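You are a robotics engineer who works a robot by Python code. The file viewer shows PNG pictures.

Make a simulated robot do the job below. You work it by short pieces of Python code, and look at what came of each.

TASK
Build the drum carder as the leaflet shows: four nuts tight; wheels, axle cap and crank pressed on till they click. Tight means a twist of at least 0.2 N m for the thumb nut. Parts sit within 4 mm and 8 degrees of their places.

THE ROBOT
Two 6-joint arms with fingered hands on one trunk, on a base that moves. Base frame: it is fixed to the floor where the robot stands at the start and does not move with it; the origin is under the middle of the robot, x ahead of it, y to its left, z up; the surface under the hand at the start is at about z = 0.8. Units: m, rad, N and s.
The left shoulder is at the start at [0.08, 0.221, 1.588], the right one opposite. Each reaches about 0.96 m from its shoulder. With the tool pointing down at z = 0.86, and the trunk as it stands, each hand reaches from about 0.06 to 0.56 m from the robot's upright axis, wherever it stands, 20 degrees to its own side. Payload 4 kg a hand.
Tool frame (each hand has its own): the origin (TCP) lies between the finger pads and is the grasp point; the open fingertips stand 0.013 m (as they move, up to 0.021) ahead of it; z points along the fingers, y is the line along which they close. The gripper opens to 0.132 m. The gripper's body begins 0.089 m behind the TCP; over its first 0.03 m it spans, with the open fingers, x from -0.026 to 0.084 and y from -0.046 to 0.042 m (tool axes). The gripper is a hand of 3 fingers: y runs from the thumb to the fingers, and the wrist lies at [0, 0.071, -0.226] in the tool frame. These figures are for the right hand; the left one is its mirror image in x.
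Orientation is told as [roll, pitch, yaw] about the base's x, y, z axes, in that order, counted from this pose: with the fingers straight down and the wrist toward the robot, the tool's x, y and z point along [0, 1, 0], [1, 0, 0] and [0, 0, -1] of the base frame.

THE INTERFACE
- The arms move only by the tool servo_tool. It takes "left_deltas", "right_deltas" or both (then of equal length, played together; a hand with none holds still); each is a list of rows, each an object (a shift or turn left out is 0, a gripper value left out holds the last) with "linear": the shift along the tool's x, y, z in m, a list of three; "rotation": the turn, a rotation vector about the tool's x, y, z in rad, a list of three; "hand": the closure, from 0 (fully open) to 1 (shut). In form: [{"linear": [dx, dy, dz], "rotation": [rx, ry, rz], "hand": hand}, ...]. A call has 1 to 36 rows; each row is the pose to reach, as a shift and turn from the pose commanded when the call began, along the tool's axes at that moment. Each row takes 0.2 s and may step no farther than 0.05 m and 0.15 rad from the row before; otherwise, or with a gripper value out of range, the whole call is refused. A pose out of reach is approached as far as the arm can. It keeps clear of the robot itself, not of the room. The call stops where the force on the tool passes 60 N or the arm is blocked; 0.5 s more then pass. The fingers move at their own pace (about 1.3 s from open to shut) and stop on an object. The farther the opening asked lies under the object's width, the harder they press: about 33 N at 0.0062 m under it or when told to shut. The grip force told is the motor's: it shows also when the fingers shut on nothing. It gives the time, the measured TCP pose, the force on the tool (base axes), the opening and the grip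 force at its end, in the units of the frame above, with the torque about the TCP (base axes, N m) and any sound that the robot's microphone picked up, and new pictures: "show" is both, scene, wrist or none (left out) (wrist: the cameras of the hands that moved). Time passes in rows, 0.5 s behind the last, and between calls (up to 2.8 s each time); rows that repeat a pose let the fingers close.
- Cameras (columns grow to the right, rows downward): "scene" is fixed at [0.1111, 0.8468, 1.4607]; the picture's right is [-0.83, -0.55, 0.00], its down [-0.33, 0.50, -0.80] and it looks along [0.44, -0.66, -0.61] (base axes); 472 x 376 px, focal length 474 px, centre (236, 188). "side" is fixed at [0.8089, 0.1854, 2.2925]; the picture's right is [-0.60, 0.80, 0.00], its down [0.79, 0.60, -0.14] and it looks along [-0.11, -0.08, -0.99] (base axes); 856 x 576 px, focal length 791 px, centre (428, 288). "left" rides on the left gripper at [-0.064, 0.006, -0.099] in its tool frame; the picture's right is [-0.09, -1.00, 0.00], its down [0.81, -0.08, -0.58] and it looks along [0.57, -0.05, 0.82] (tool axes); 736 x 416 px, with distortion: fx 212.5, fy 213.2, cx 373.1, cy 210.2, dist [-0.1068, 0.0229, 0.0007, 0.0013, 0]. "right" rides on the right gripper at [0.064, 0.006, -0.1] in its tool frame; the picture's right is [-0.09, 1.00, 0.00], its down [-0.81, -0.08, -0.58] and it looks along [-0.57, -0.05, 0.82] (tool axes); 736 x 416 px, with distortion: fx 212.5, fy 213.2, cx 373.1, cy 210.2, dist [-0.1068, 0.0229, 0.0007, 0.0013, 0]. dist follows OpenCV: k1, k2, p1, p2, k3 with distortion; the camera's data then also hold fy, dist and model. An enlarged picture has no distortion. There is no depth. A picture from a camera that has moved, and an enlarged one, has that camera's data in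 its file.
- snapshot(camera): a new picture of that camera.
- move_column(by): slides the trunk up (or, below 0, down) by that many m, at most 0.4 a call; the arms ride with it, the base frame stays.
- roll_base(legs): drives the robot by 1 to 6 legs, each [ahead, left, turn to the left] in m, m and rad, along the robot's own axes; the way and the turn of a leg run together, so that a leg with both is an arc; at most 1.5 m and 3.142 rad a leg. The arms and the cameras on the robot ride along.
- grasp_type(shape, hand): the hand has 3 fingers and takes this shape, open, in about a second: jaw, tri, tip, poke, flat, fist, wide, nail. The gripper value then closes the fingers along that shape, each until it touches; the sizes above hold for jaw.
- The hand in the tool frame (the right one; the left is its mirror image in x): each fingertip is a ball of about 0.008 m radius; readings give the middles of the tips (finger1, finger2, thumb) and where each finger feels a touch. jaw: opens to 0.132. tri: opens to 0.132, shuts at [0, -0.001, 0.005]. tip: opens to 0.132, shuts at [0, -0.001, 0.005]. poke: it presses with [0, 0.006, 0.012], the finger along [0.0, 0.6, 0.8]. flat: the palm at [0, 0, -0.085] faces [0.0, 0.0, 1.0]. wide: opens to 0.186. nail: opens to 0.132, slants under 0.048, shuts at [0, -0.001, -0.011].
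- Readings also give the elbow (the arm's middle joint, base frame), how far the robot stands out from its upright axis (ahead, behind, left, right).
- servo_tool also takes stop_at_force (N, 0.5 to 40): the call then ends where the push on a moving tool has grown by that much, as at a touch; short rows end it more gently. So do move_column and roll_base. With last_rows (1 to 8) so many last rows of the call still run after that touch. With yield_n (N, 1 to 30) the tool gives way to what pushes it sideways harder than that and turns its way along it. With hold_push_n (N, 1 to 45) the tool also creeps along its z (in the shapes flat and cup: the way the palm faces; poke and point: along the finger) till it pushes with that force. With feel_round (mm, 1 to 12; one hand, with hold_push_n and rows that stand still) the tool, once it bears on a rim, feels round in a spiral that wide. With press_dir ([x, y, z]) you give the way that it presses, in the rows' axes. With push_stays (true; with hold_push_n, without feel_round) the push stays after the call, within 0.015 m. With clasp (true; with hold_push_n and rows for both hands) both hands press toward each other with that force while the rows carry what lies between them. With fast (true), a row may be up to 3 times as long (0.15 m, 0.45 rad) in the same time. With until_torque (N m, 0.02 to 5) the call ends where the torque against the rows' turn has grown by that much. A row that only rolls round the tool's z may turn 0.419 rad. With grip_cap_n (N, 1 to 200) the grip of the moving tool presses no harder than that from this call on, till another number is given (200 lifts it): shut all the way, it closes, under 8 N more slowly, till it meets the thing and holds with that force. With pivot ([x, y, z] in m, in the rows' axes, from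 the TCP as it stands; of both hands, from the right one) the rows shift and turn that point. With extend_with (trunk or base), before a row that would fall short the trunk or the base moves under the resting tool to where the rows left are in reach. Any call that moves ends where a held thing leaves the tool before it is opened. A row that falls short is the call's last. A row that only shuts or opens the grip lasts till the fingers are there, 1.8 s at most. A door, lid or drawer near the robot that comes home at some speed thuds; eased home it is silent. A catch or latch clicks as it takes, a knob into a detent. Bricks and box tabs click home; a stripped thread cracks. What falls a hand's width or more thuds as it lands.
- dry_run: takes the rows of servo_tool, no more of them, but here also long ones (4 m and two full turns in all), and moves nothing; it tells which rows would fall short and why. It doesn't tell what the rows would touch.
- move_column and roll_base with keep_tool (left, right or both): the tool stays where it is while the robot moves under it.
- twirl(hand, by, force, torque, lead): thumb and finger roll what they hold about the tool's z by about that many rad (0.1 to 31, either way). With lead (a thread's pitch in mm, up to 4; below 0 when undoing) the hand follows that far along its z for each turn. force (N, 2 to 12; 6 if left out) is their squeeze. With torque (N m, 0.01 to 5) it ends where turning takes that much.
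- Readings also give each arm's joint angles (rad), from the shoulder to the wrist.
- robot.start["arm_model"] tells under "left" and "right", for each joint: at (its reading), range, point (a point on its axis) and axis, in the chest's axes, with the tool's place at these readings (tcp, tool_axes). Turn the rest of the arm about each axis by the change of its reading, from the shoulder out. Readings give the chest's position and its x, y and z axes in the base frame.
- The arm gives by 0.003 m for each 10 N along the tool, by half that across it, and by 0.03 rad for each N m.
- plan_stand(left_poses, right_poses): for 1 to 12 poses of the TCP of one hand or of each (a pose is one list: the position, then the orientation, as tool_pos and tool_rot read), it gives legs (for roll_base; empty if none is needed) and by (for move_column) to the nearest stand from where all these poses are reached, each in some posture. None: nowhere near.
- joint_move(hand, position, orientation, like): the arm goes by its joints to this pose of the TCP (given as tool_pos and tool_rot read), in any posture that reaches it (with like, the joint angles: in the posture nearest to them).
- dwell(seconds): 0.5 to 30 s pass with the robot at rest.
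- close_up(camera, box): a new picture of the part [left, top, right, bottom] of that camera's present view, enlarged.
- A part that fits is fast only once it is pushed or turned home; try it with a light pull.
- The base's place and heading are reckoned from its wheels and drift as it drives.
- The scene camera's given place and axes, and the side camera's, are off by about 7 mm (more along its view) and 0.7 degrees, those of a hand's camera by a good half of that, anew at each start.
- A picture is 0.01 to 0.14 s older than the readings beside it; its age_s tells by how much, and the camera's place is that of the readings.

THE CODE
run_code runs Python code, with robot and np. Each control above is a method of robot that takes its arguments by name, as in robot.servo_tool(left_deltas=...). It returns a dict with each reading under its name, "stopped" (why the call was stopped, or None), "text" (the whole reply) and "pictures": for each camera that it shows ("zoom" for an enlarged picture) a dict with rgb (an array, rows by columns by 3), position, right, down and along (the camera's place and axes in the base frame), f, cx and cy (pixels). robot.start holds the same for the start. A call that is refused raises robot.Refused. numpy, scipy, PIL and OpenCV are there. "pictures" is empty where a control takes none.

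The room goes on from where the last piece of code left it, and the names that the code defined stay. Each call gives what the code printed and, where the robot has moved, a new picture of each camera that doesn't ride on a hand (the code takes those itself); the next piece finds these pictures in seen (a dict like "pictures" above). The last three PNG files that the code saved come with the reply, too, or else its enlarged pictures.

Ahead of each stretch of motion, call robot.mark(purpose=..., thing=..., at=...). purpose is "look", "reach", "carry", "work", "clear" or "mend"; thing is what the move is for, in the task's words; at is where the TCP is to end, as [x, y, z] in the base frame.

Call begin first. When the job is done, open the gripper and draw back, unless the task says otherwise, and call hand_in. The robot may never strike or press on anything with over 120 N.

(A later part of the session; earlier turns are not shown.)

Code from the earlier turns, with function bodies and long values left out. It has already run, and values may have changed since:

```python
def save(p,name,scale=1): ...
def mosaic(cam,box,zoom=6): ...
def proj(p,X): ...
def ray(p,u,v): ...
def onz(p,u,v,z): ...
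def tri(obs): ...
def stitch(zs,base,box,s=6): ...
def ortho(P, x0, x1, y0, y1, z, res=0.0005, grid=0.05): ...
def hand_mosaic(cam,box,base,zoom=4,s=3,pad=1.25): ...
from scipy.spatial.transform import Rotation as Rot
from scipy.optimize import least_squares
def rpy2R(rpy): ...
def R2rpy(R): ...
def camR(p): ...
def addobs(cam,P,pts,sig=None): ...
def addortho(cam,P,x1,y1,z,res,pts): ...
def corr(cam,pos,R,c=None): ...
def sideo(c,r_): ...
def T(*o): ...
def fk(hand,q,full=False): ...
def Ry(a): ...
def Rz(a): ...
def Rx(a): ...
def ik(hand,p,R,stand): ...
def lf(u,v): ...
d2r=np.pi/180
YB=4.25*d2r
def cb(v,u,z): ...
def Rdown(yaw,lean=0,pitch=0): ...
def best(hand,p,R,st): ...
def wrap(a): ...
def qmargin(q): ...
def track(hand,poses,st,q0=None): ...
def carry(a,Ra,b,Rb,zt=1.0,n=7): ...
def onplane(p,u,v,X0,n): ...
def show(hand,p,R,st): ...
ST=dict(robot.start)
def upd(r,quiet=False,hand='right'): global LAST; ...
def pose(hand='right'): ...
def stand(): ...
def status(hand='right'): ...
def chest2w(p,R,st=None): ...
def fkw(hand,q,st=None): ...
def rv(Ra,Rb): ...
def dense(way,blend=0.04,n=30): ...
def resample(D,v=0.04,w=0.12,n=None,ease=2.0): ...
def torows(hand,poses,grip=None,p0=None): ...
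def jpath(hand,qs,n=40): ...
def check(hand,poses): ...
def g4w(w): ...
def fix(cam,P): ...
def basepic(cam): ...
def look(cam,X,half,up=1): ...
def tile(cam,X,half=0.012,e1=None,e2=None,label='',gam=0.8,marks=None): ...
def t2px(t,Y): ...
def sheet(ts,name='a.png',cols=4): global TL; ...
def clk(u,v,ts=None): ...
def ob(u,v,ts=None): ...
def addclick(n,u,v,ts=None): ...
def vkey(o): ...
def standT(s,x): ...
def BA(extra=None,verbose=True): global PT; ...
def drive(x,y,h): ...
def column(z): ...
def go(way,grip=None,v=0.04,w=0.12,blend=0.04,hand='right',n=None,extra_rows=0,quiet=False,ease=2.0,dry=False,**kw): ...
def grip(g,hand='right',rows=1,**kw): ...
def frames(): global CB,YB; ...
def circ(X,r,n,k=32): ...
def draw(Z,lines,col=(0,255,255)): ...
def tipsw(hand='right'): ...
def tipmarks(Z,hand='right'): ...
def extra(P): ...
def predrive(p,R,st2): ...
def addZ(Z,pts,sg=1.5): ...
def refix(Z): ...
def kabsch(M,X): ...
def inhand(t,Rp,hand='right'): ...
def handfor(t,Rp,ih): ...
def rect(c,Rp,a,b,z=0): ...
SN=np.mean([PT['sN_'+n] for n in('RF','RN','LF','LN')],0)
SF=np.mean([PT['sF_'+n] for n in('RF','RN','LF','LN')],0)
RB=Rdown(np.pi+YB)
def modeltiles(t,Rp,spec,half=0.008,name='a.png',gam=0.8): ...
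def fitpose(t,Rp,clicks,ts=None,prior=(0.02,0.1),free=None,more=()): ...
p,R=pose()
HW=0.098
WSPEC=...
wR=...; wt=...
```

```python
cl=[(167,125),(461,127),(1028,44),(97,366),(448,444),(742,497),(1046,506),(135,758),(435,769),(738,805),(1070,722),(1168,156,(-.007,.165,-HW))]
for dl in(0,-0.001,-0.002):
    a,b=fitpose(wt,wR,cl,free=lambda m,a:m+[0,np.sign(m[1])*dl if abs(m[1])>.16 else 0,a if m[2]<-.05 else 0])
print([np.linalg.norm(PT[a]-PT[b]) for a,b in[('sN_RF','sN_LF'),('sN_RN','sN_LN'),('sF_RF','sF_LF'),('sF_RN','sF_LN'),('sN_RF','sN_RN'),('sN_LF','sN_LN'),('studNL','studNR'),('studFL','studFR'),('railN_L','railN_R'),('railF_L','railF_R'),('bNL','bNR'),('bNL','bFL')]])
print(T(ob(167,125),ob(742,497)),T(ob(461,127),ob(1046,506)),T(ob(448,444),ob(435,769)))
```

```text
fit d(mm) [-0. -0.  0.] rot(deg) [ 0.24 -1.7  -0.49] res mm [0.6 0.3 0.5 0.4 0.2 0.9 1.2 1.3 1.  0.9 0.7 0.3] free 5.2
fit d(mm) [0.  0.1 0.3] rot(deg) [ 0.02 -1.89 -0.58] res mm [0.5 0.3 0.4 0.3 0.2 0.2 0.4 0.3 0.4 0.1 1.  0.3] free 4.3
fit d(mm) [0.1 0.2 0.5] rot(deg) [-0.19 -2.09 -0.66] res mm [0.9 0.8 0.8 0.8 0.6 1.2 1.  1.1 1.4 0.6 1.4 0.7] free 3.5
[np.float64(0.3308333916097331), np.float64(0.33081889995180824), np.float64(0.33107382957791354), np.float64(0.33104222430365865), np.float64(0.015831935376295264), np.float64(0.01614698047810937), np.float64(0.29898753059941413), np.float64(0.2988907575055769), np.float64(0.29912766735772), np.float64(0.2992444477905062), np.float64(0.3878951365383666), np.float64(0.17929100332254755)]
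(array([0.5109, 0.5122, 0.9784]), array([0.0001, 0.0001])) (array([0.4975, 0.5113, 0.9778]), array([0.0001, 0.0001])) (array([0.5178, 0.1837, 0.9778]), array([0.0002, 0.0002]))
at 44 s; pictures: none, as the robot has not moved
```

```python
_extra2=extra
def extra(P):
    return _extra2(P)+[(np.linalg.norm(P[a]-P[b])-0.300)/0.0003 for a,b in[('studNL','studNR'),('studFL','studFR'),('railN_L','railN_R'),('railF_L','railF_R')]]
BA(extra); frames()
def ob(u,v,ts=None):
    t,Y=clk(u,v,ts); return (refix(t['Z']),*proj(t['Z'],Y))
def fitpose(t,Rp,clicks,ts=None,prior=(0.02,0.1),free=None,more=()):
    O=[]
    for c in clicks:
        tl,Y=clk(c[0],c[1],ts); Z,u,v=ob(c[0],c[1],ts); O.append((Z['position'],ray(Z,u,v),np.array(c[2]) if len(c)>2 else tl['m']))
    O+=list(more)
    def res(x):
        R=Rot.from_rotvec(x[3:6]).as_matrix()@Rp; o=[]
        for c,d,m in O:
            m=free(m,x[6]) if free else m
            o+=list(np.cross(t+x[:3]+R@m-c,d)/0.0003)
        return np.array(o+list(x[:3]/prior[0])+list(x[3:6]/np.array(prior[1]))+[x[6]/0.01])
    s=least_squares(res,np.zeros(7),x_scale=1e-3); r=res(s.x)[:3*len(O)].reshape(-1,3)
    R=Rot.from_rotvec(s.x[3:6]).as_matrix()@Rp
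    print('fit d(mm)',np.round(s.x[:3]*1e3,1),'rot(deg)',np.round(Rot.from_matrix(Rz(YB).T@R).as_euler('xyz',degrees=True),2),'res mm',np.round(np.linalg.norm(r,axis=1)*.3,1),'free',round(s.x[6]*1e3,1))
    return t+s.x[:3],R
def slots():
    global SN,SF,RB,YN,YF
    SN=np.mean([PT['sN_'+n] for n in('RF','RN','LF','LN')],0); SF=np.mean([PT['sF_'+n] for n in('RF','RN','LF','LN')],0); RB=Rdown(np.pi+YB)
    e=[PT[s+'_LF']+PT[s+'_LN']-PT[s+'_RF']-PT[s+'_RN'] for s in('sN','sF')]; YN,YF=[np.arctan2(-x[0],x[1]) for x in e]; print('slots',SN,SF,YN/d2r,YF/d2r,np.linalg.norm(e[0])/2)
slots()
wt,wR=fitpose(wt,wR,cl,free=lambda m,a:m+[0,0,a if m[2]<-.05 else 0])
print(wt-pose()[0])
```

```text
scene [ 2.   1.4  1.4 -4.6  1.8 -4.1] +- [2.7 1.4 1.8 1.1 2.  1.9]
side [ 3.6  2.4  2.3 -5.  -0.  -8.4] +- [3.  2.5 1.7 1.7 2.  2.4]
left [ 0.2 -2.9 -5.  -3.8 -1.1  7.5] +- [1.3 1.3 0.9 2.4 3.  2.8]
right [-1.4  2.7 -5.   0.7 -1.9  2.4] +- [0.8 0.8 0.8 1.4 1.9 2.3]
views [[0.0, 0.1, -0.1, -0.2, -0.0, -0.1], [-0.0, 0.0, -0.0, -0.1, -0.0, 0.1], [-0.0, 0.1, -0.2, 0.0, 0.0, 1.0], [0.0, -0.3, 0.5, 1.0, -0.4, -0.3]]
stand 3 [ 0.4 -2.3 12.4] +- [1.1 3.  4. ]
rms 0.56 worst [('scene', 'studNL', np.float64(1.9)), ('scene', 'sN_RF', np.float64(1.7)), ('right', 'hub', np.float64(1.5)), ('side', 'sF_LN', np.float64(1.3))]
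shift base [ 0.1  1.  -0.2] mat [ 0.3  0.  -0.2]
base [0.5717 0.3548 0.8246] 4.159574195475856
slots [0.5097661  0.35028873 0.82467913] [0.63336591 0.35906943 0.82459105] 4.153743266429432 4.180326722266107 0.3315502690479465
fit d(mm) [-0.1  1.4  0.3] rot(deg) [ 0.16 -1.76 -0.53] res mm [0.5 0.1 0.4 0.3 0.1 0.5 0.9 0.9 0.6 0.6 0.7 0.2] free 4.7
[ 0.0005779  -0.00079972  0.00786968]
at 44 s; pictures: none, as the robot has not moved
```

```python
HW=0.0933; LW=0.1646
IH=inhand(wt+wR@[0,0,-HW],wR)
go([handfor(SN+[-0.0005,0,0.048],Rz(YN),IH),handfor(SN+[0,0,0.004],Rz(YN),IH)],v=0.016,blend=0.004)
def partpose():
    p,R=pose(); return p+R@IH[0],R@IH[1]
wb,wR=partpose(); print(Rz(YN).T@(wb-SN),Rot.from_matrix(Rz(YN).T@wR).as_euler('xyz',degrees=True))
WSPEC=[('scene',(.007,LW,HW)),('scene',(-.007,LW,HW)),('scene',(-.007,LW,0)),('scene',(.007,LW,0)),('scene',(-.007,-LW,0)),('scene',(-.007,-LW,HW)),('side',(.007,LW,HW)),('side',(-.007,LW,HW)),('side',(.007,-LW,HW)),('side',(-.007,-LW,HW)),('side',(.007,-LW,0)),('scene',(.007,-LW,HW))]
modeltiles(wb,wR,WSPEC,0.008,gam=0.65);
```

```text
t 45.3 stopped None | pos [0.5102 0.3512 0.9139] rpy [   0.29   -1.6  -175.53] F [0.5, -0.5, -2.4] T [0.02, -0.02, 0.01] w 0.0093 gf 28.2 q [-0.904, 0.78, 0.0, 0.852, -0.627, -1.384, -1.916]
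   > right_touch: [[0.012, 0.007, 0.005], [-0.0108, 0.0072, 0.005], [0.0003, -0.0068, 0.0039]]
   > right joints allow a turn about the tool's z of: [0.524, -0.873]
[ 0.00211072 -0.00030041  0.00378881] [-0.24888797 -0.560819    0.1803499 ]
at 45 s; pictures: scene, side, a.png
```

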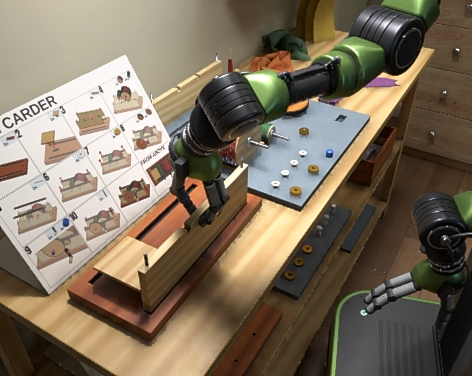

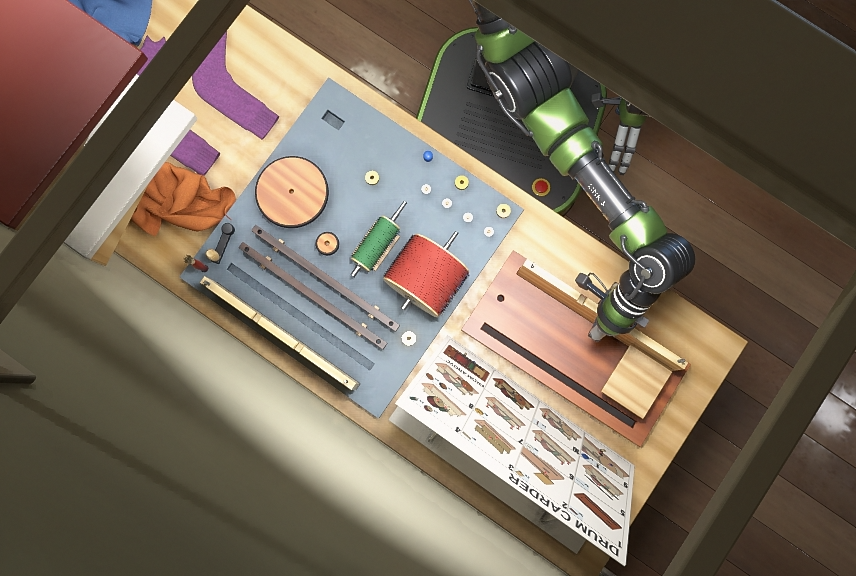

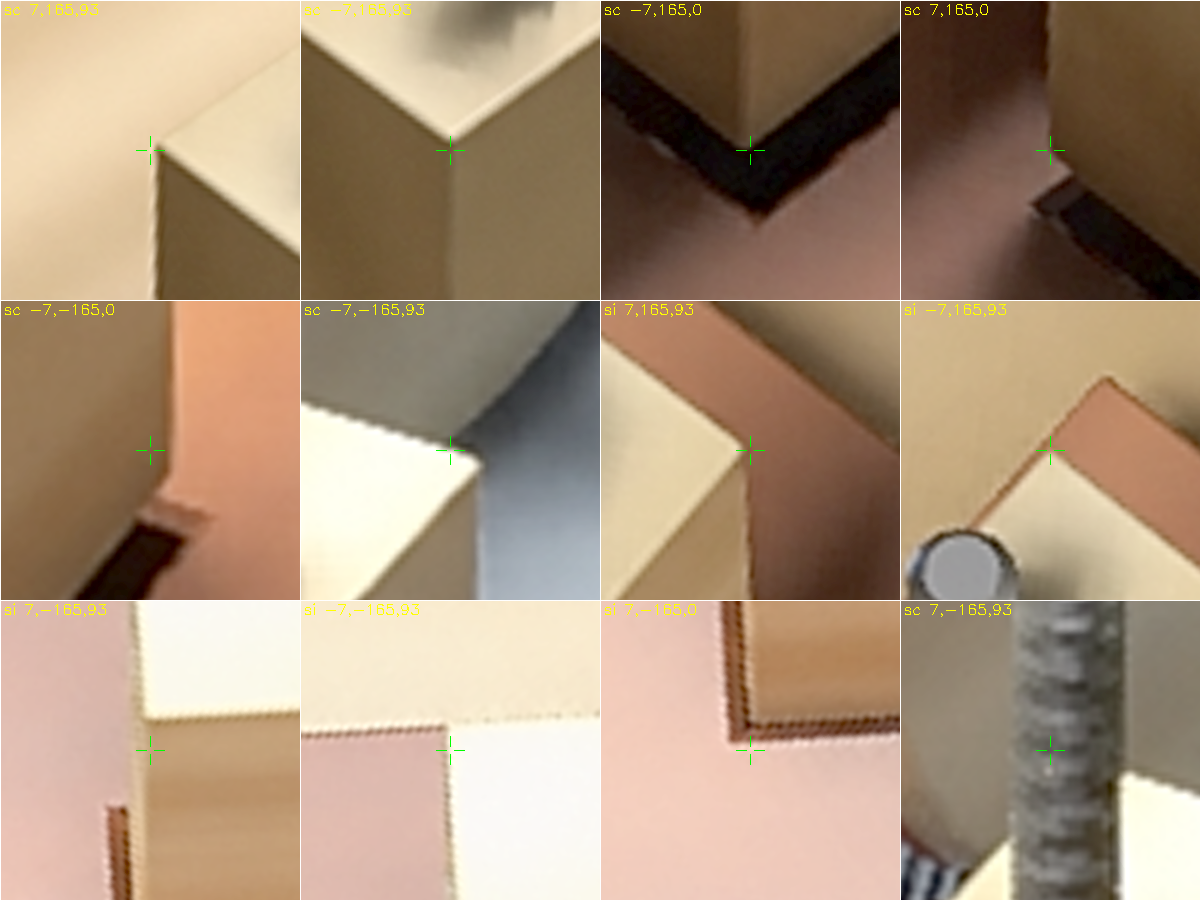

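```python
wb,wR=fitpose(wb,wR,[(159,146),(452,143),(746,152),(1049,147),(170,472),(481,464),(746,451),(1050,451),(145,719),(446,725),(751,719)])
def rel(wb,wR,S,Y): print('rel mm',np.round(Rz(Y).T@(wb-S)*1e3,1),'deg',np.round(Rot.from_matrix(Rz(Y).T@wR).as_euler('xyz',degrees=True),2),'ends',np.round([Rz(Y).T@(wb+wR@[0,s*LW,0]-S)*1e3 for s in(1,-1)],1).tolist())
rel(wb,wR,SN,YN)
IH=inhand(wb,wR)
go([handfor(SN+[0,0,0.002],Rz(YN),IH)],n=2,extra_rows=1)
wb,wR=partpose(); rel(wb,wR,SN,YN)
modeltiles(wb,wR,WSPEC[:11],0.008,gam=0.65);
```

```text
fit d(mm) [-0.8  0.1 -0.2] rot(deg) [-0.08 -0.61 -0.11] res mm [0.3 0.1 0.2 0.  0.3 0.2 0.1 0.2 0.2 0.2 0.2] free 0.0
rel mm [ 1.3 -0.2  3.6] deg [-0.08 -0.61 -0.1 ] ends [[1.6, 164.4, 3.4], [1.0, -164.8, 3.8]]
t 46.3 stopped None | pos [0.5087 0.3517 0.9123] rpy [ 1.1000e-01 -2.2300e+00 -1.7564e+02] F [0.7, 0.0, -2.3] T [0.01, -0.02, 0.01] w 0.0093 gf 27.5 q [-0.901, 0.782, 0.0, 0.843, -0.614, -1.381, -1.916]
   > right_touch: [[0.0119, 0.0072, 0.0047], [-0.0109, 0.0064, 0.0048], [-0.0002, -0.0072, 0.0041]]
   > right joints allow a turn about the tool's z of: [0.524, -0.873]
rel mm [-1.1  0.7  2. ] deg [ 0.09  0.03 -0.22] ends [[-0.5, 165.3, 2.3], [-1.7, -163.9, 1.7]]
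at 46 s; pictures: scene, side, a.png
```

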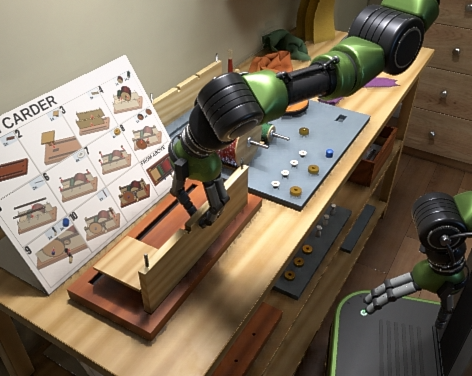

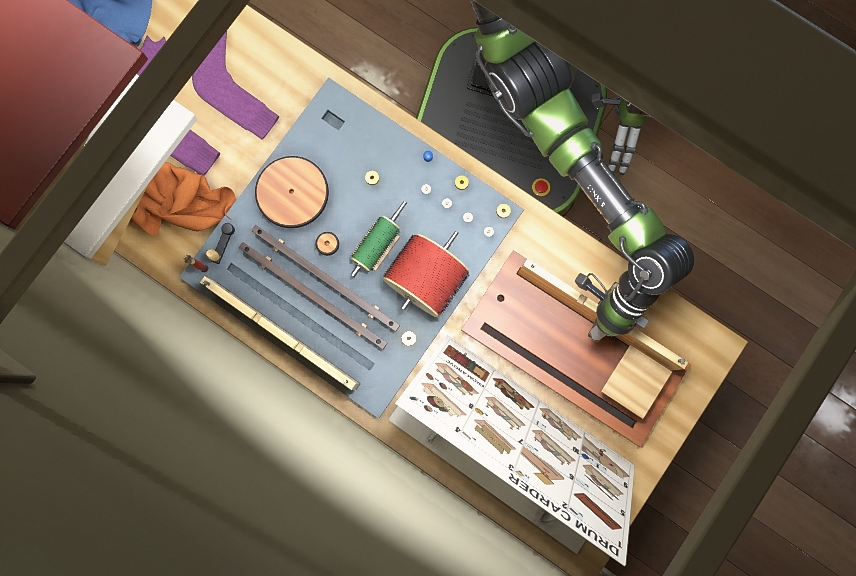

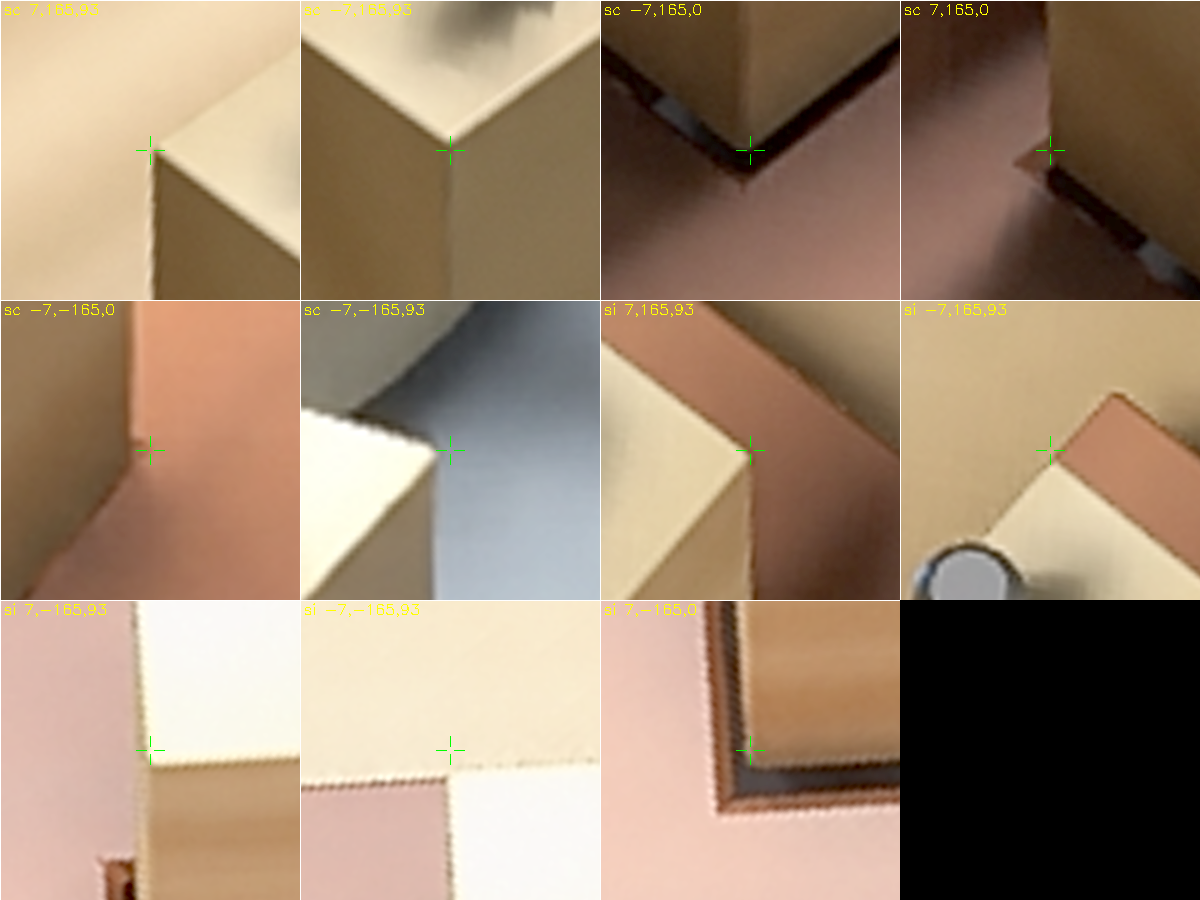

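```python
p,R=pose(); c=Rz(YN)@np.array([0.0005,-0.0005,0])
poses=[(p+c+[0,0,-dz],R) for dz in(0.0007,0.002,0.004,0.007,0.010,0.013,0.016,0.018)]
r=upd(robot.servo_tool(right_deltas=torows('right',poses),stop_at_force=9))
wb,wR=partpose(); rel(wb,wR,SN,YN)
modeltiles(SN+[0,0,-0.013],Rz(YN),[WSPEC[i] for i in(1,5,7,9)],0.008,gam=0.65);
```

```text
t 48.5 stopped stopped in row 8 (right hand): the force on the tool changed by as much as was asked; the commanded pose now lies on the row's line, as far along as the tool got | pos [0.5095 0.3535 0.905 ] rpy [ 1.1000e-01 -2.2300e+00 -1.7564e+02] F [-0.6, 3.6, -1.1] T [-0.04, 0.0, -0.01] w 0.0095 gf 27.4 q [-0.902, 0.791, 0.0, 0.806, -0.618, -1.358, -1.899]
   > right_touch: [[0.0114, 0.0074, 0.004], [-0.011, 0.0073, 0.0048], [0.0004, -0.0069, 0.0043]]
   > right joints allow a turn about the tool's z of: [0.349, -0.873]
   > stopped in row 8 (right hand): the force on the tool changed by as much as was asked; the commanded pose now lies on the row's line, as far along as the tool got
rel mm [-0.2  2.4 -5.3] deg [ 0.09  0.03 -0.22] ends [[0.4, 167.0, -5.0], [-0.8, -162.2, -5.6]]
at 48 s; pictures: scene, side, a.png
```

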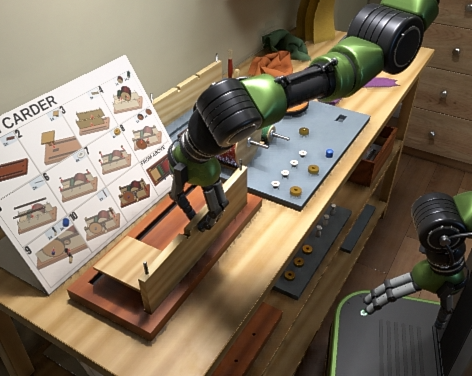

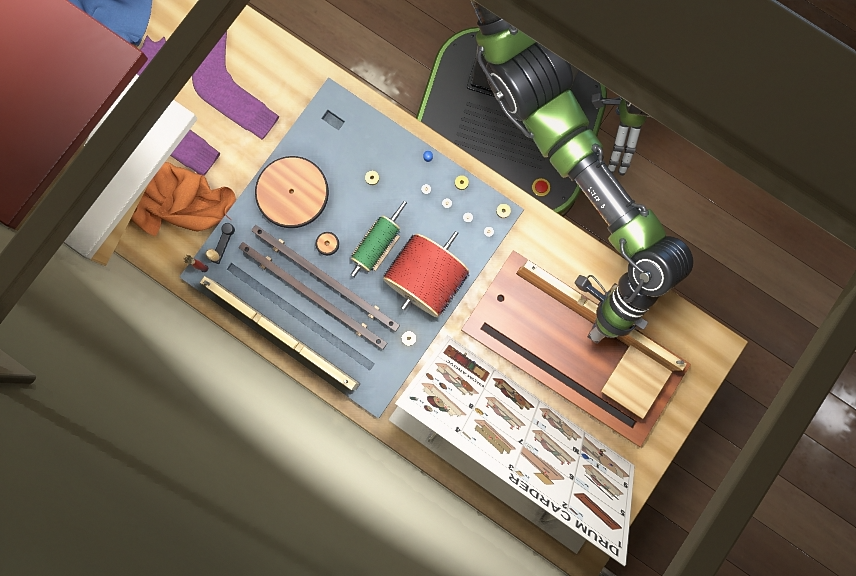

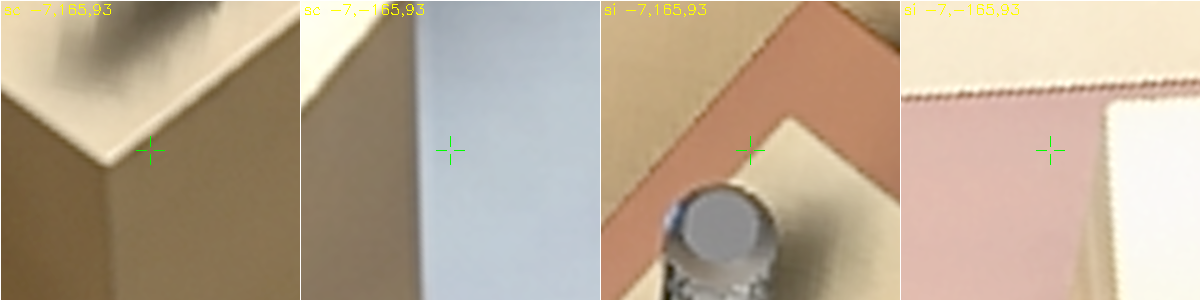

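```python
t0_=SN+[0,0,-0.007]; R0_=Rz(YN)@Rx(-2*d2r)
modeltiles(t0_,R0_,WSPEC[:11],0.008,gam=0.65);
```

```text
at 48 s; pictures: a.png
```

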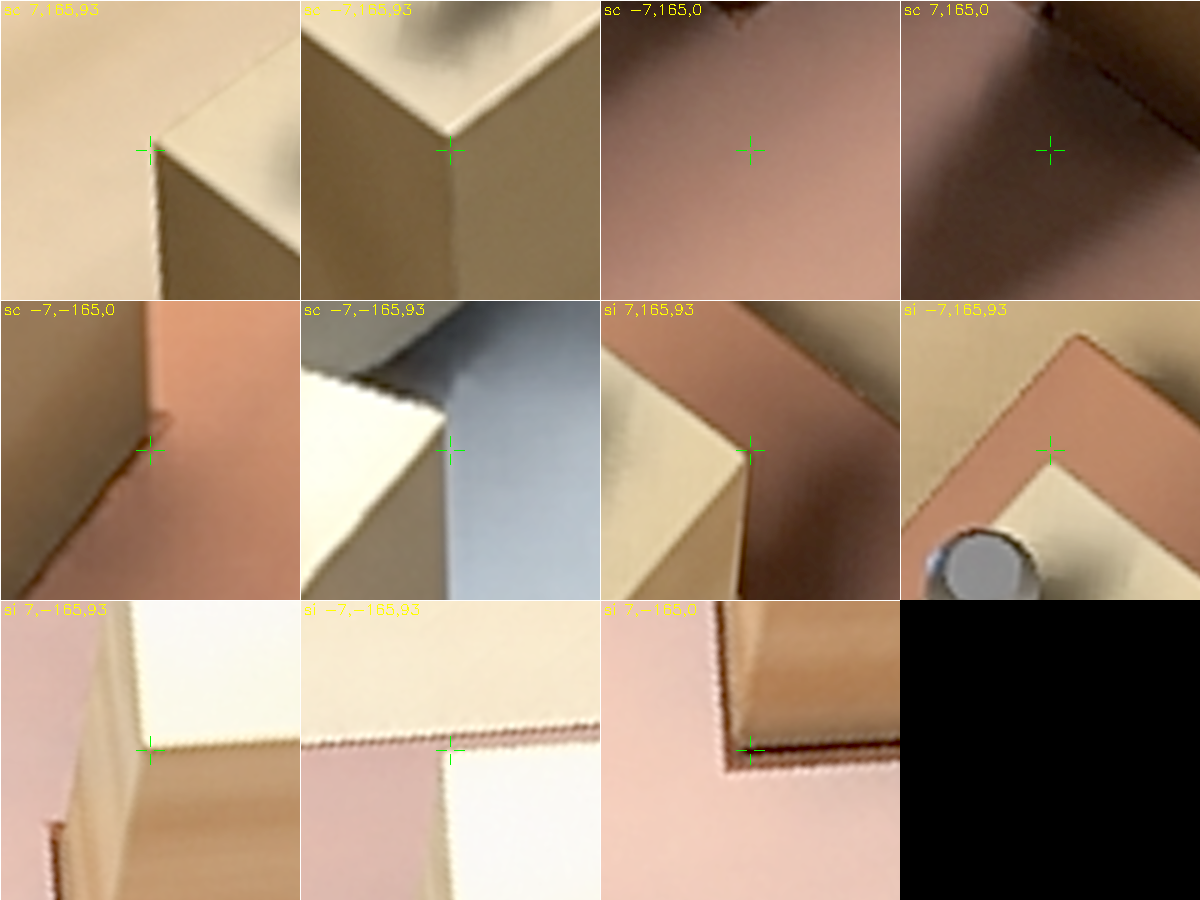

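```python
wb,wR=fitpose(t0_,R0_,[(156,142),(450,137),(149,432),(446,415),(746,460),(1050,462),(145,747),(443,750),(742,741)]); rel(wb,wR,SN,YN)
IH=inhand(wb,wR)
robot.mark(purpose='mend',thing='side wall',at=[*SN[:2],0.899])
u_=Rz(YN)[:,1]
poses=[handfor(SN+u_*0.0002+[0,0,-0.0035],Rz(YN)@Rx(-1.3*d2r),IH),handfor(SN+u_*0.0004+[0,0,-0.0015],Rz(YN)@Rx(-0.5*d2r),IH),handfor(SN+u_*0.0004+[0,0,-0.0015],Rz(YN)@Rx(0.1*d2r),IH),handfor(SN+u_*0.0003+[0,0,-0.003],Rz(YN)@Rx(0.2*d2r),IH)]
r=upd(robot.servo_tool(right_deltas=torows('right',poses),stop_at_force=10))
wb,wR=partpose(); rel(wb,wR,SN,YN)
modeltiles(wb,wR,[WSPEC[i] for i in(1,5,4,10,7,9)],0.008,gam=0.65);
```

```text
fit d(mm) [ 0.  -0.7  0.8] rot(deg) [-2.17  0.21 -0.01] res mm [0.3 0.1 0.6 0.5 0.2 0.3 0.2 0.  0.3] free 0.0
rel mm [-0.  -0.7 -6.2] deg [-2.17  0.21 -0.01] ends [[-0.0, 163.8, -12.4], [-0.0, -165.1, 0.1]]
t 49.9 stopped None | pos [0.509  0.3513 0.9085] rpy [  -2.35   -2.18 -175.47] F [0.7, 4.8, 1.0] T [-0.07, -0.02, -0.01] w 0.0095 gf 28.1 q [-0.895, 0.74, 0.0, 0.909, -0.6, -1.367, -1.913]
   > right_touch: [[0.0115, 0.0062, 0.0038], [-0.0122, 0.0076, 0.0052], [-0.0004, -0.0069, 0.0037]]
   > right joints allow a turn about the tool's z of: [0.698, -0.873]
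rel mm [-0.6  0.9 -2.8] deg [0.29 0.16 0.08] ends [[-0.8, 165.5, -1.9], [-0.4, -163.7, -3.6]]
at 50 s; pictures: scene, side, a.png
```

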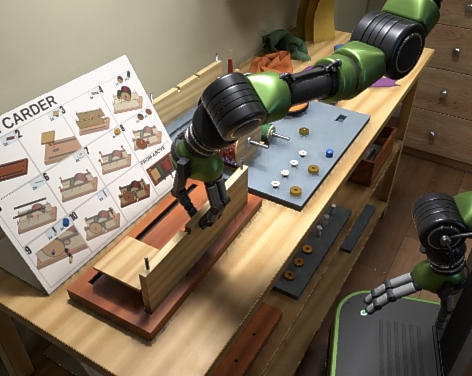

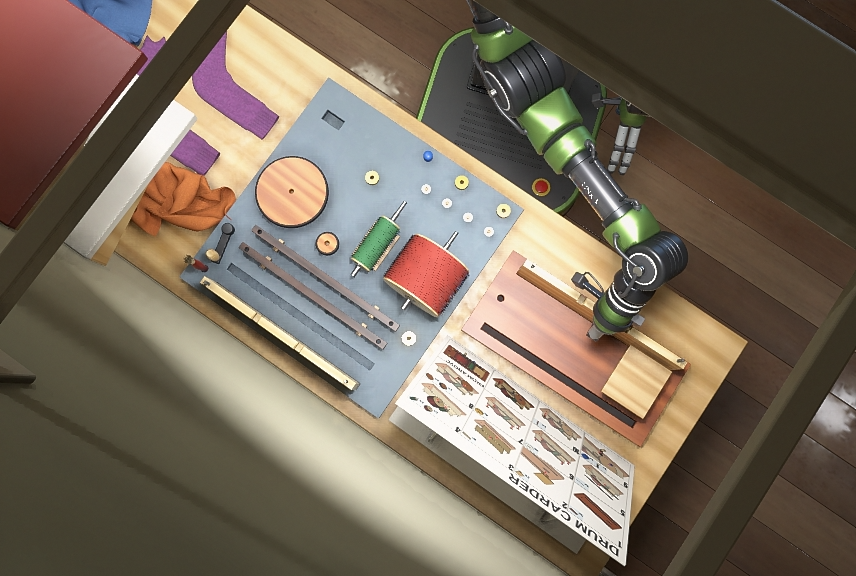

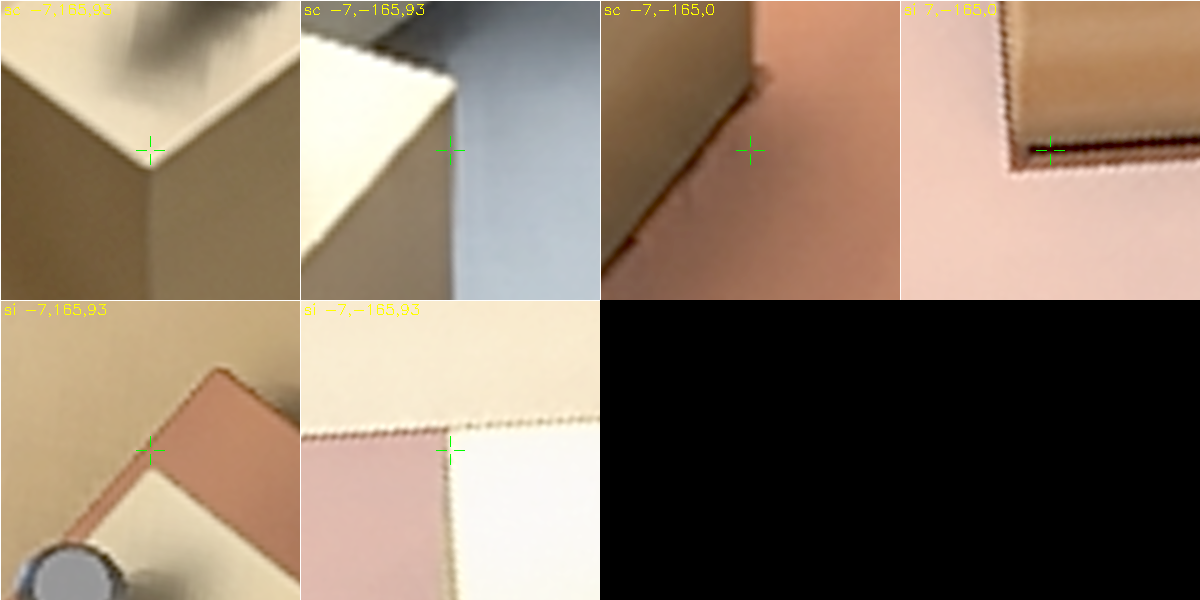

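```python
p,R=pose()
poses=[(p+u_*0.0013+[0,0,0.0],R),(p+u_*0.0014+[0,0,-0.001],R),(p+u_*0.0014+[0,0,-0.002],R),(p+u_*0.0014+[0,0,-0.002],R)]
r=upd(robot.servo_tool(right_deltas=torows('right',poses),stop_at_force=10))
wb,wR=partpose(); rel(wb,wR,SN,YN)
modeltiles(wb,wR,[WSPEC[i] for i in(1,5,4,10,7,9,2,3)],0.008,gam=0.65);
```

```text
t 50.9 stopped None | pos [0.509  0.3516 0.9076] rpy [  -2.35   -2.29 -175.47] F [0.1, 4.6, 0.7] T [-0.06, 0.0, -0.01] w 0.0095 gf 27.6 q [-0.895, 0.745, 0.0, 0.895, -0.6, -1.36, -1.908]
   > right_touch: [[0.0121, 0.0067, 0.0034], [-0.0119, 0.0067, 0.0053], [-0.0005, -0.0069, 0.0043]]
   > right joints allow a turn about the tool's z of: [0.524, -0.873]
rel mm [-0.8  1.2 -3.7] deg [0.29 0.28 0.08] ends [[-1.0, 165.8, -2.8], [-0.5, -163.4, -4.5]]
at 51 s; pictures: scene, side, a.png
```

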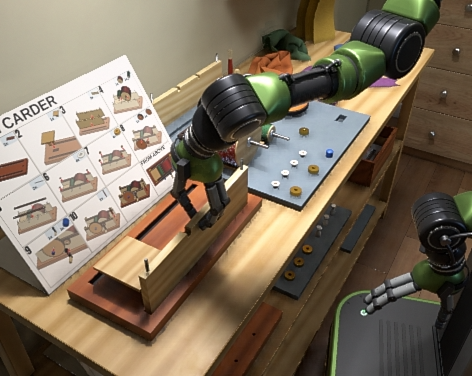

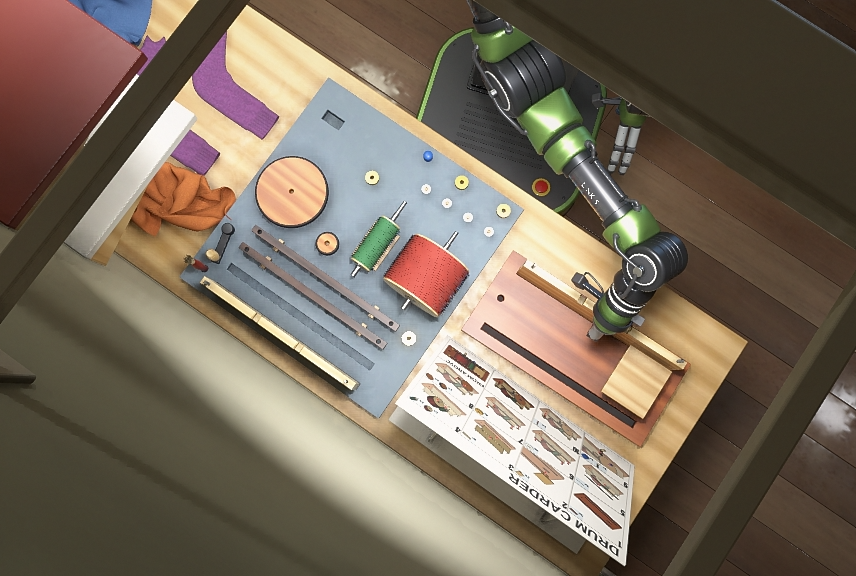

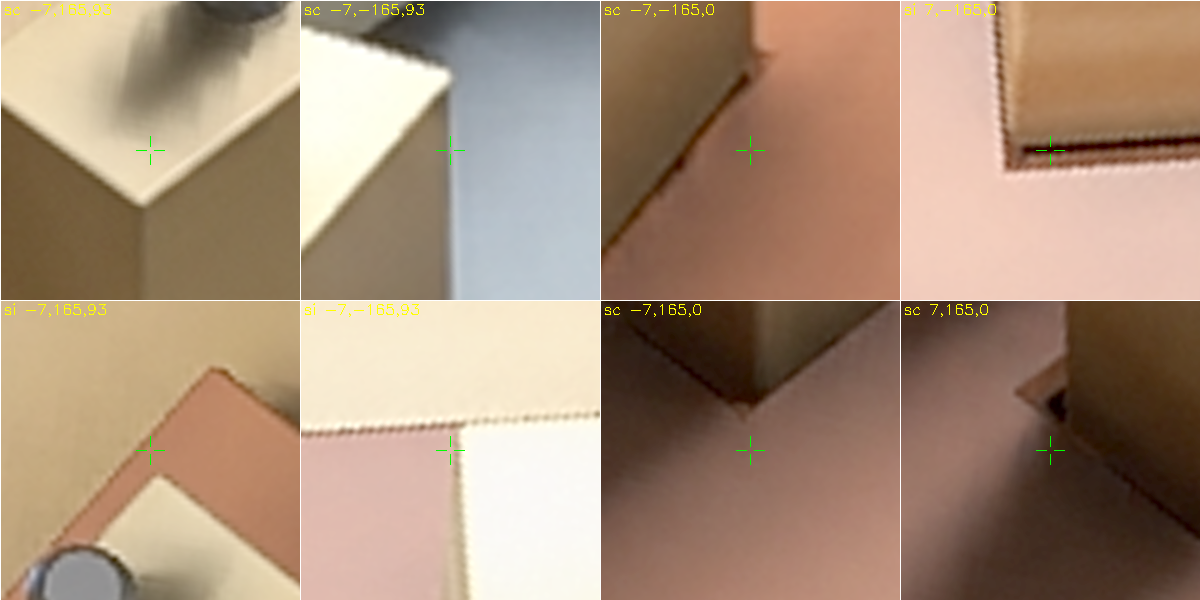

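```python
p,R=pose()
poses=[(p+u_*s+[0,0,0.0005],R) for s in(0.001,0.002,0.0025,0.0025,0.0025)]
r=upd(robot.servo_tool(right_deltas=torows('right',poses),stop_at_force=8)); print(ST.get('right_mean force'))
wb,wR=partpose(); rel(wb,wR,SN,YN)
modeltiles(SN+[0,0,-0.002],Rz(YN),[WSPEC[i] for i in(1,5,4,10,7,9,2,3)],0.008,gam=0.65);
```

```text
t 52.0 stopped None | pos [0.5088 0.3524 0.9061] rpy [  -2.12   -2.29 -175.53] F [-0.2, 3.3, -1.4] T [-0.06, -0.03, 0.01] w 0.0094 gf 28.0 q [-0.897, 0.752, 0.0, 0.883, -0.602, -1.356, -1.904]
   > right_touch: [[0.0119, 0.0068, 0.0042], [-0.0123, 0.007, 0.0047], [-0.0003, -0.0071, 0.0036]]
   > right joints allow a turn about the tool's z of: [0.524, -0.873]
[-0.35, 3.04, -1.33]
rel mm [-0.9  1.7 -5.2] deg [0.06 0.28 0.03] ends [[-1.0, 166.3, -5.0], [-0.8, -162.9, -5.3]]
at 52 s; pictures: scene, side, a.png
```

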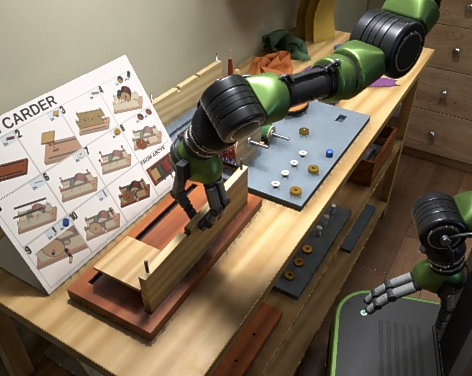

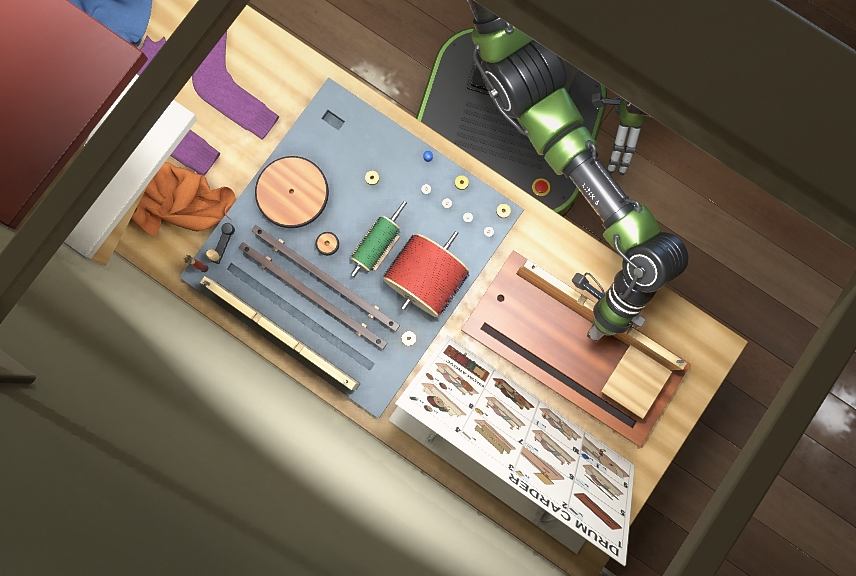

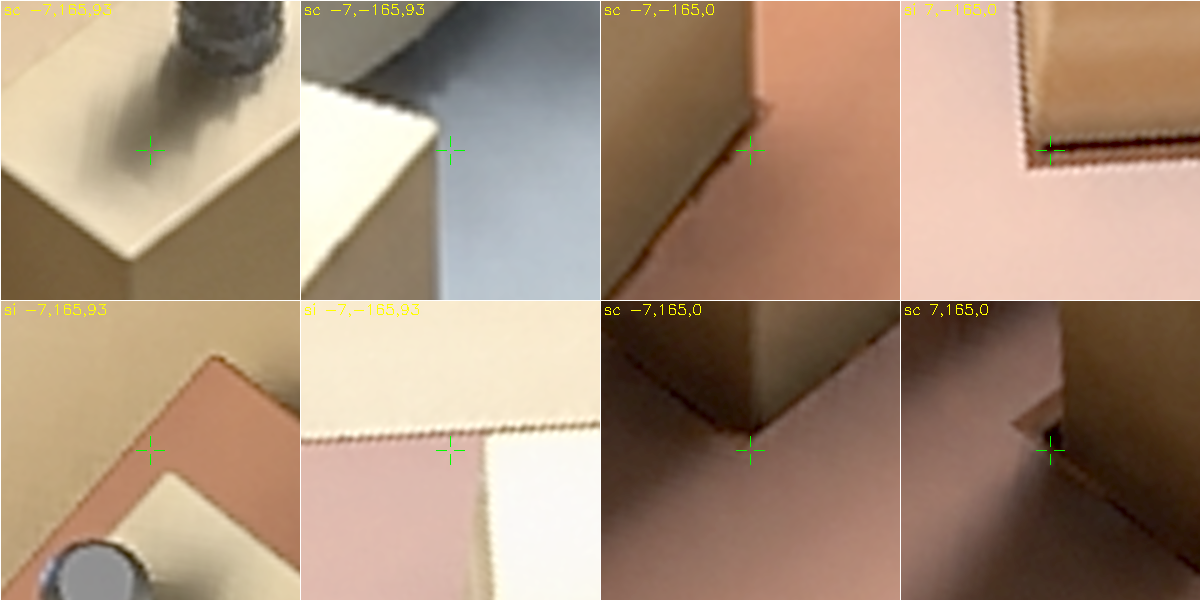

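```python
p,R=pose()
poses=[(p+u_*s+[0,0,-d],R) for s,d in((0.0015,0),(0.003,0.0005),(0.004,0.0015),(0.004,0.003),(0.004,0.004),(0.004,0.004),(0.004,0.004))]
r=upd(robot.servo_tool(right_deltas=torows('right',poses),stop_at_force=12)); print(ST.get('right_mean force'))
wb,wR=partpose(); rel(wb,wR,SN,YN)
modeltiles(SN+[0,0,-0.008],Rz(YN),[WSPEC[i] for i in(1,5,7,9)],0.012,gam=0.65);
```

```text
t 53.6 stopped None | pos [0.5093 0.3536 0.9024] rpy [  -1.89   -2.35 -175.53] F [0.6, -8.0, 0.2] T [-0.1, -0.05, 0.03] w 0.0093 gf 28.1 q [-0.897, 0.768, 0.0, 0.838, -0.606, -1.339, -1.888]
   > right_touch: [[0.0126, 0.007, 0.0038], [-0.0114, 0.0072, 0.0049], [-0.0001, -0.0068, 0.0044]]
   > right joints allow a turn about the tool's z of: [0.524, -0.873]
[0.39, -8.09, 0.48]
rel mm [-0.4  2.5 -8.8] deg [-0.17  0.33  0.04] ends [[-0.5, 167.1, -9.3], [-0.3, -162.1, -8.4]]
at 54 s; pictures: scene, side, a.png
```

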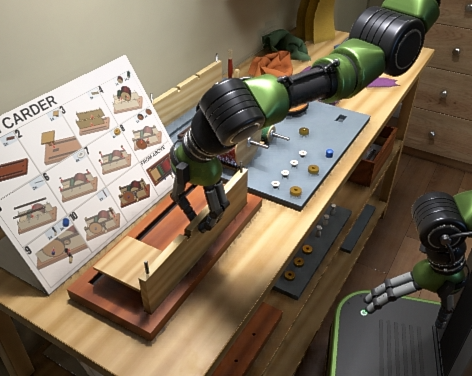

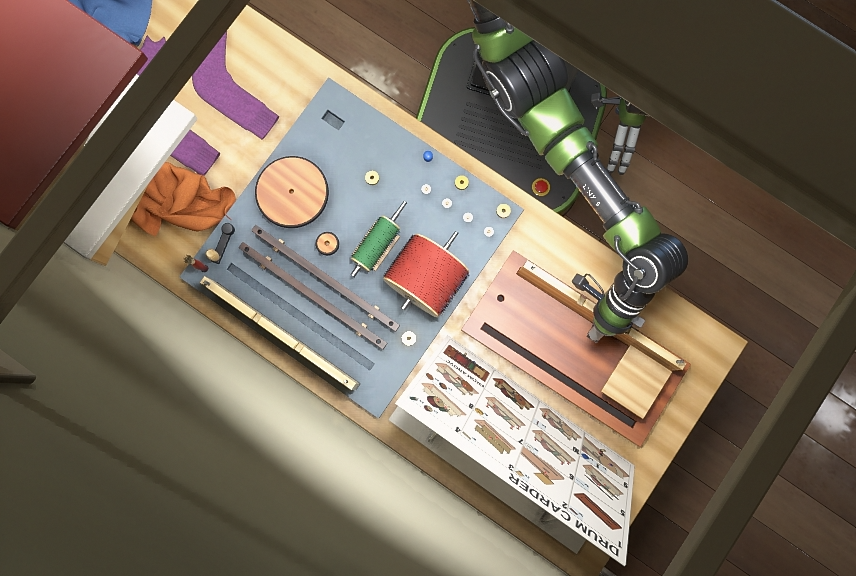

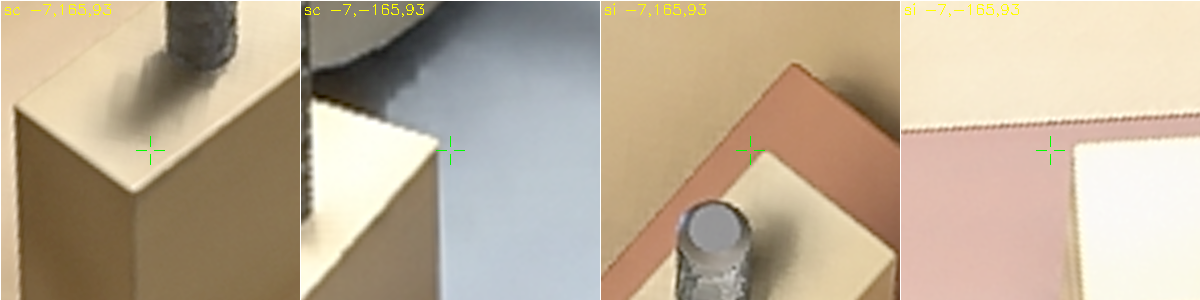

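```python
p,R=pose()
poses=[(p+u_*s+[0,0,-d],R) for s,d in((-0.002,0.001),(-0.0035,0.003),(-0.004,0.005),(-0.004,0.006),(-0.004,0.006),(-0.004,0.006))]
r=upd(robot.servo_tool(right_deltas=torows('right',poses),stop_at_force=16)); print(ST.get('right_mean force'))
wb,wR=partpose(); rel(wb,wR,SN,YN)
modeltiles(SN+[0,0,-0.013],Rz(YN),[WSPEC[i] for i in(1,5,7,9)],0.008,gam=0.65);
```

```text
t 55.0 stopped None | pos [0.5093 0.3514 0.8975] rpy [  -2.23   -2.35 -175.47] F [0.5, -2.9, 2.1] T [-0.01, -0.02, 0.01] w 0.0093 gf 27.7 q [-0.895, 0.754, 0.0, 0.85, -0.606, -1.332, -1.887]
   > right_touch: [[0.0118, 0.0067, 0.0036], [-0.0125, 0.0077, 0.0057], [0.0001, -0.0068, 0.0043]]
   > right joints allow a turn about the tool's z of: [0.524, -0.873]
[0.62, -3.62, 1.8]
rel mm [ -0.6   0.8 -13.8] deg [0.18 0.34 0.08] ends [[-0.8, 165.4, -13.2], [-0.3, -163.8, -14.3]]
at 55 s; pictures: scene, side, a.png
```

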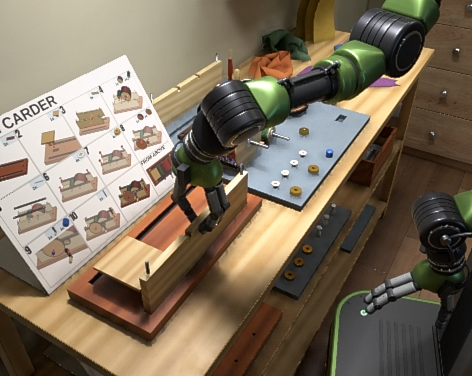

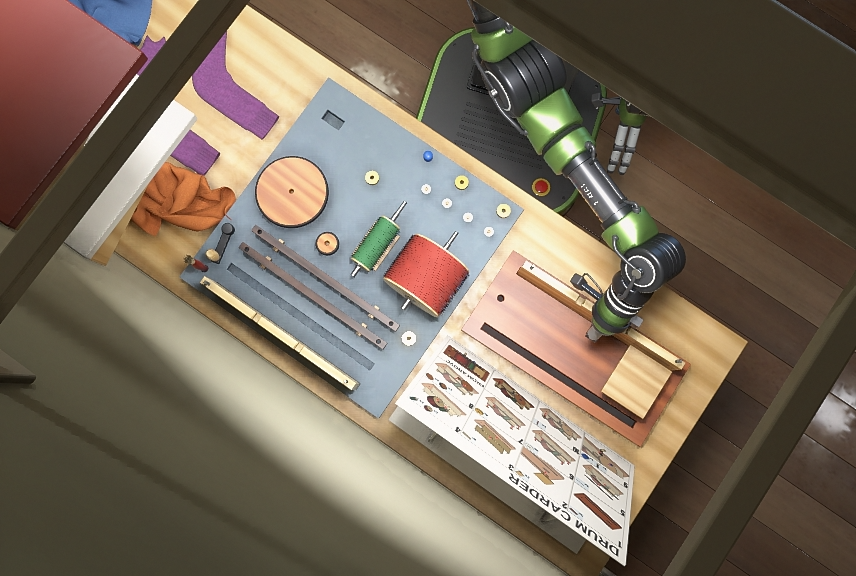

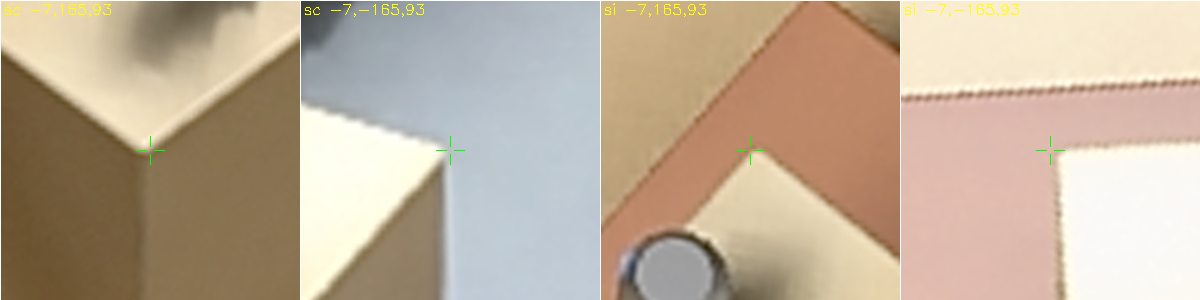

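```python
p,R=pose()
robot.mark(purpose='clear',thing='side wall',at=[0.55,0.28,0.99])
grip(g4w(0.022))
p,R=pose()
ZA=look('scene',p+[0.02,0,0.06],0.07,2); 
lines=[[p+R@[0,-y,z] for z in(0.01,-0.15)] for y in(0.04,0.05,0.06)]
save(draw(ZA,lines),'a.png')
for n,(cam,X) in dict(a=('side',[0.945,-0.08,0.805])).items(): save(ortho(look(cam,X,0.06),0.87,1.0,-0.16,0.0,0.805,res=0.0002,grid=0.01),'b.png')
```

```text
t 57.0 stopped None | pos [0.5098 0.3508 0.898 ] rpy [  -2.29   -2.41 -175.47] F [-0.2, 0.4, 0.3] T [0.0, 0.0, -0.04] w 0.022 gf 0.1 q [-0.894, 0.75, 0.0, 0.86, -0.602, -1.333, -1.892]
   > right joints allow a turn about the tool's z of: [0.524, -0.873]
   tips [[0.0115, 0.0188, 0.0052], [-0.012, 0.0183, 0.0061], [0.0003, -0.0211, 0.0038]]
at 57 s; pictures: scene, side, a.png, b.png
```

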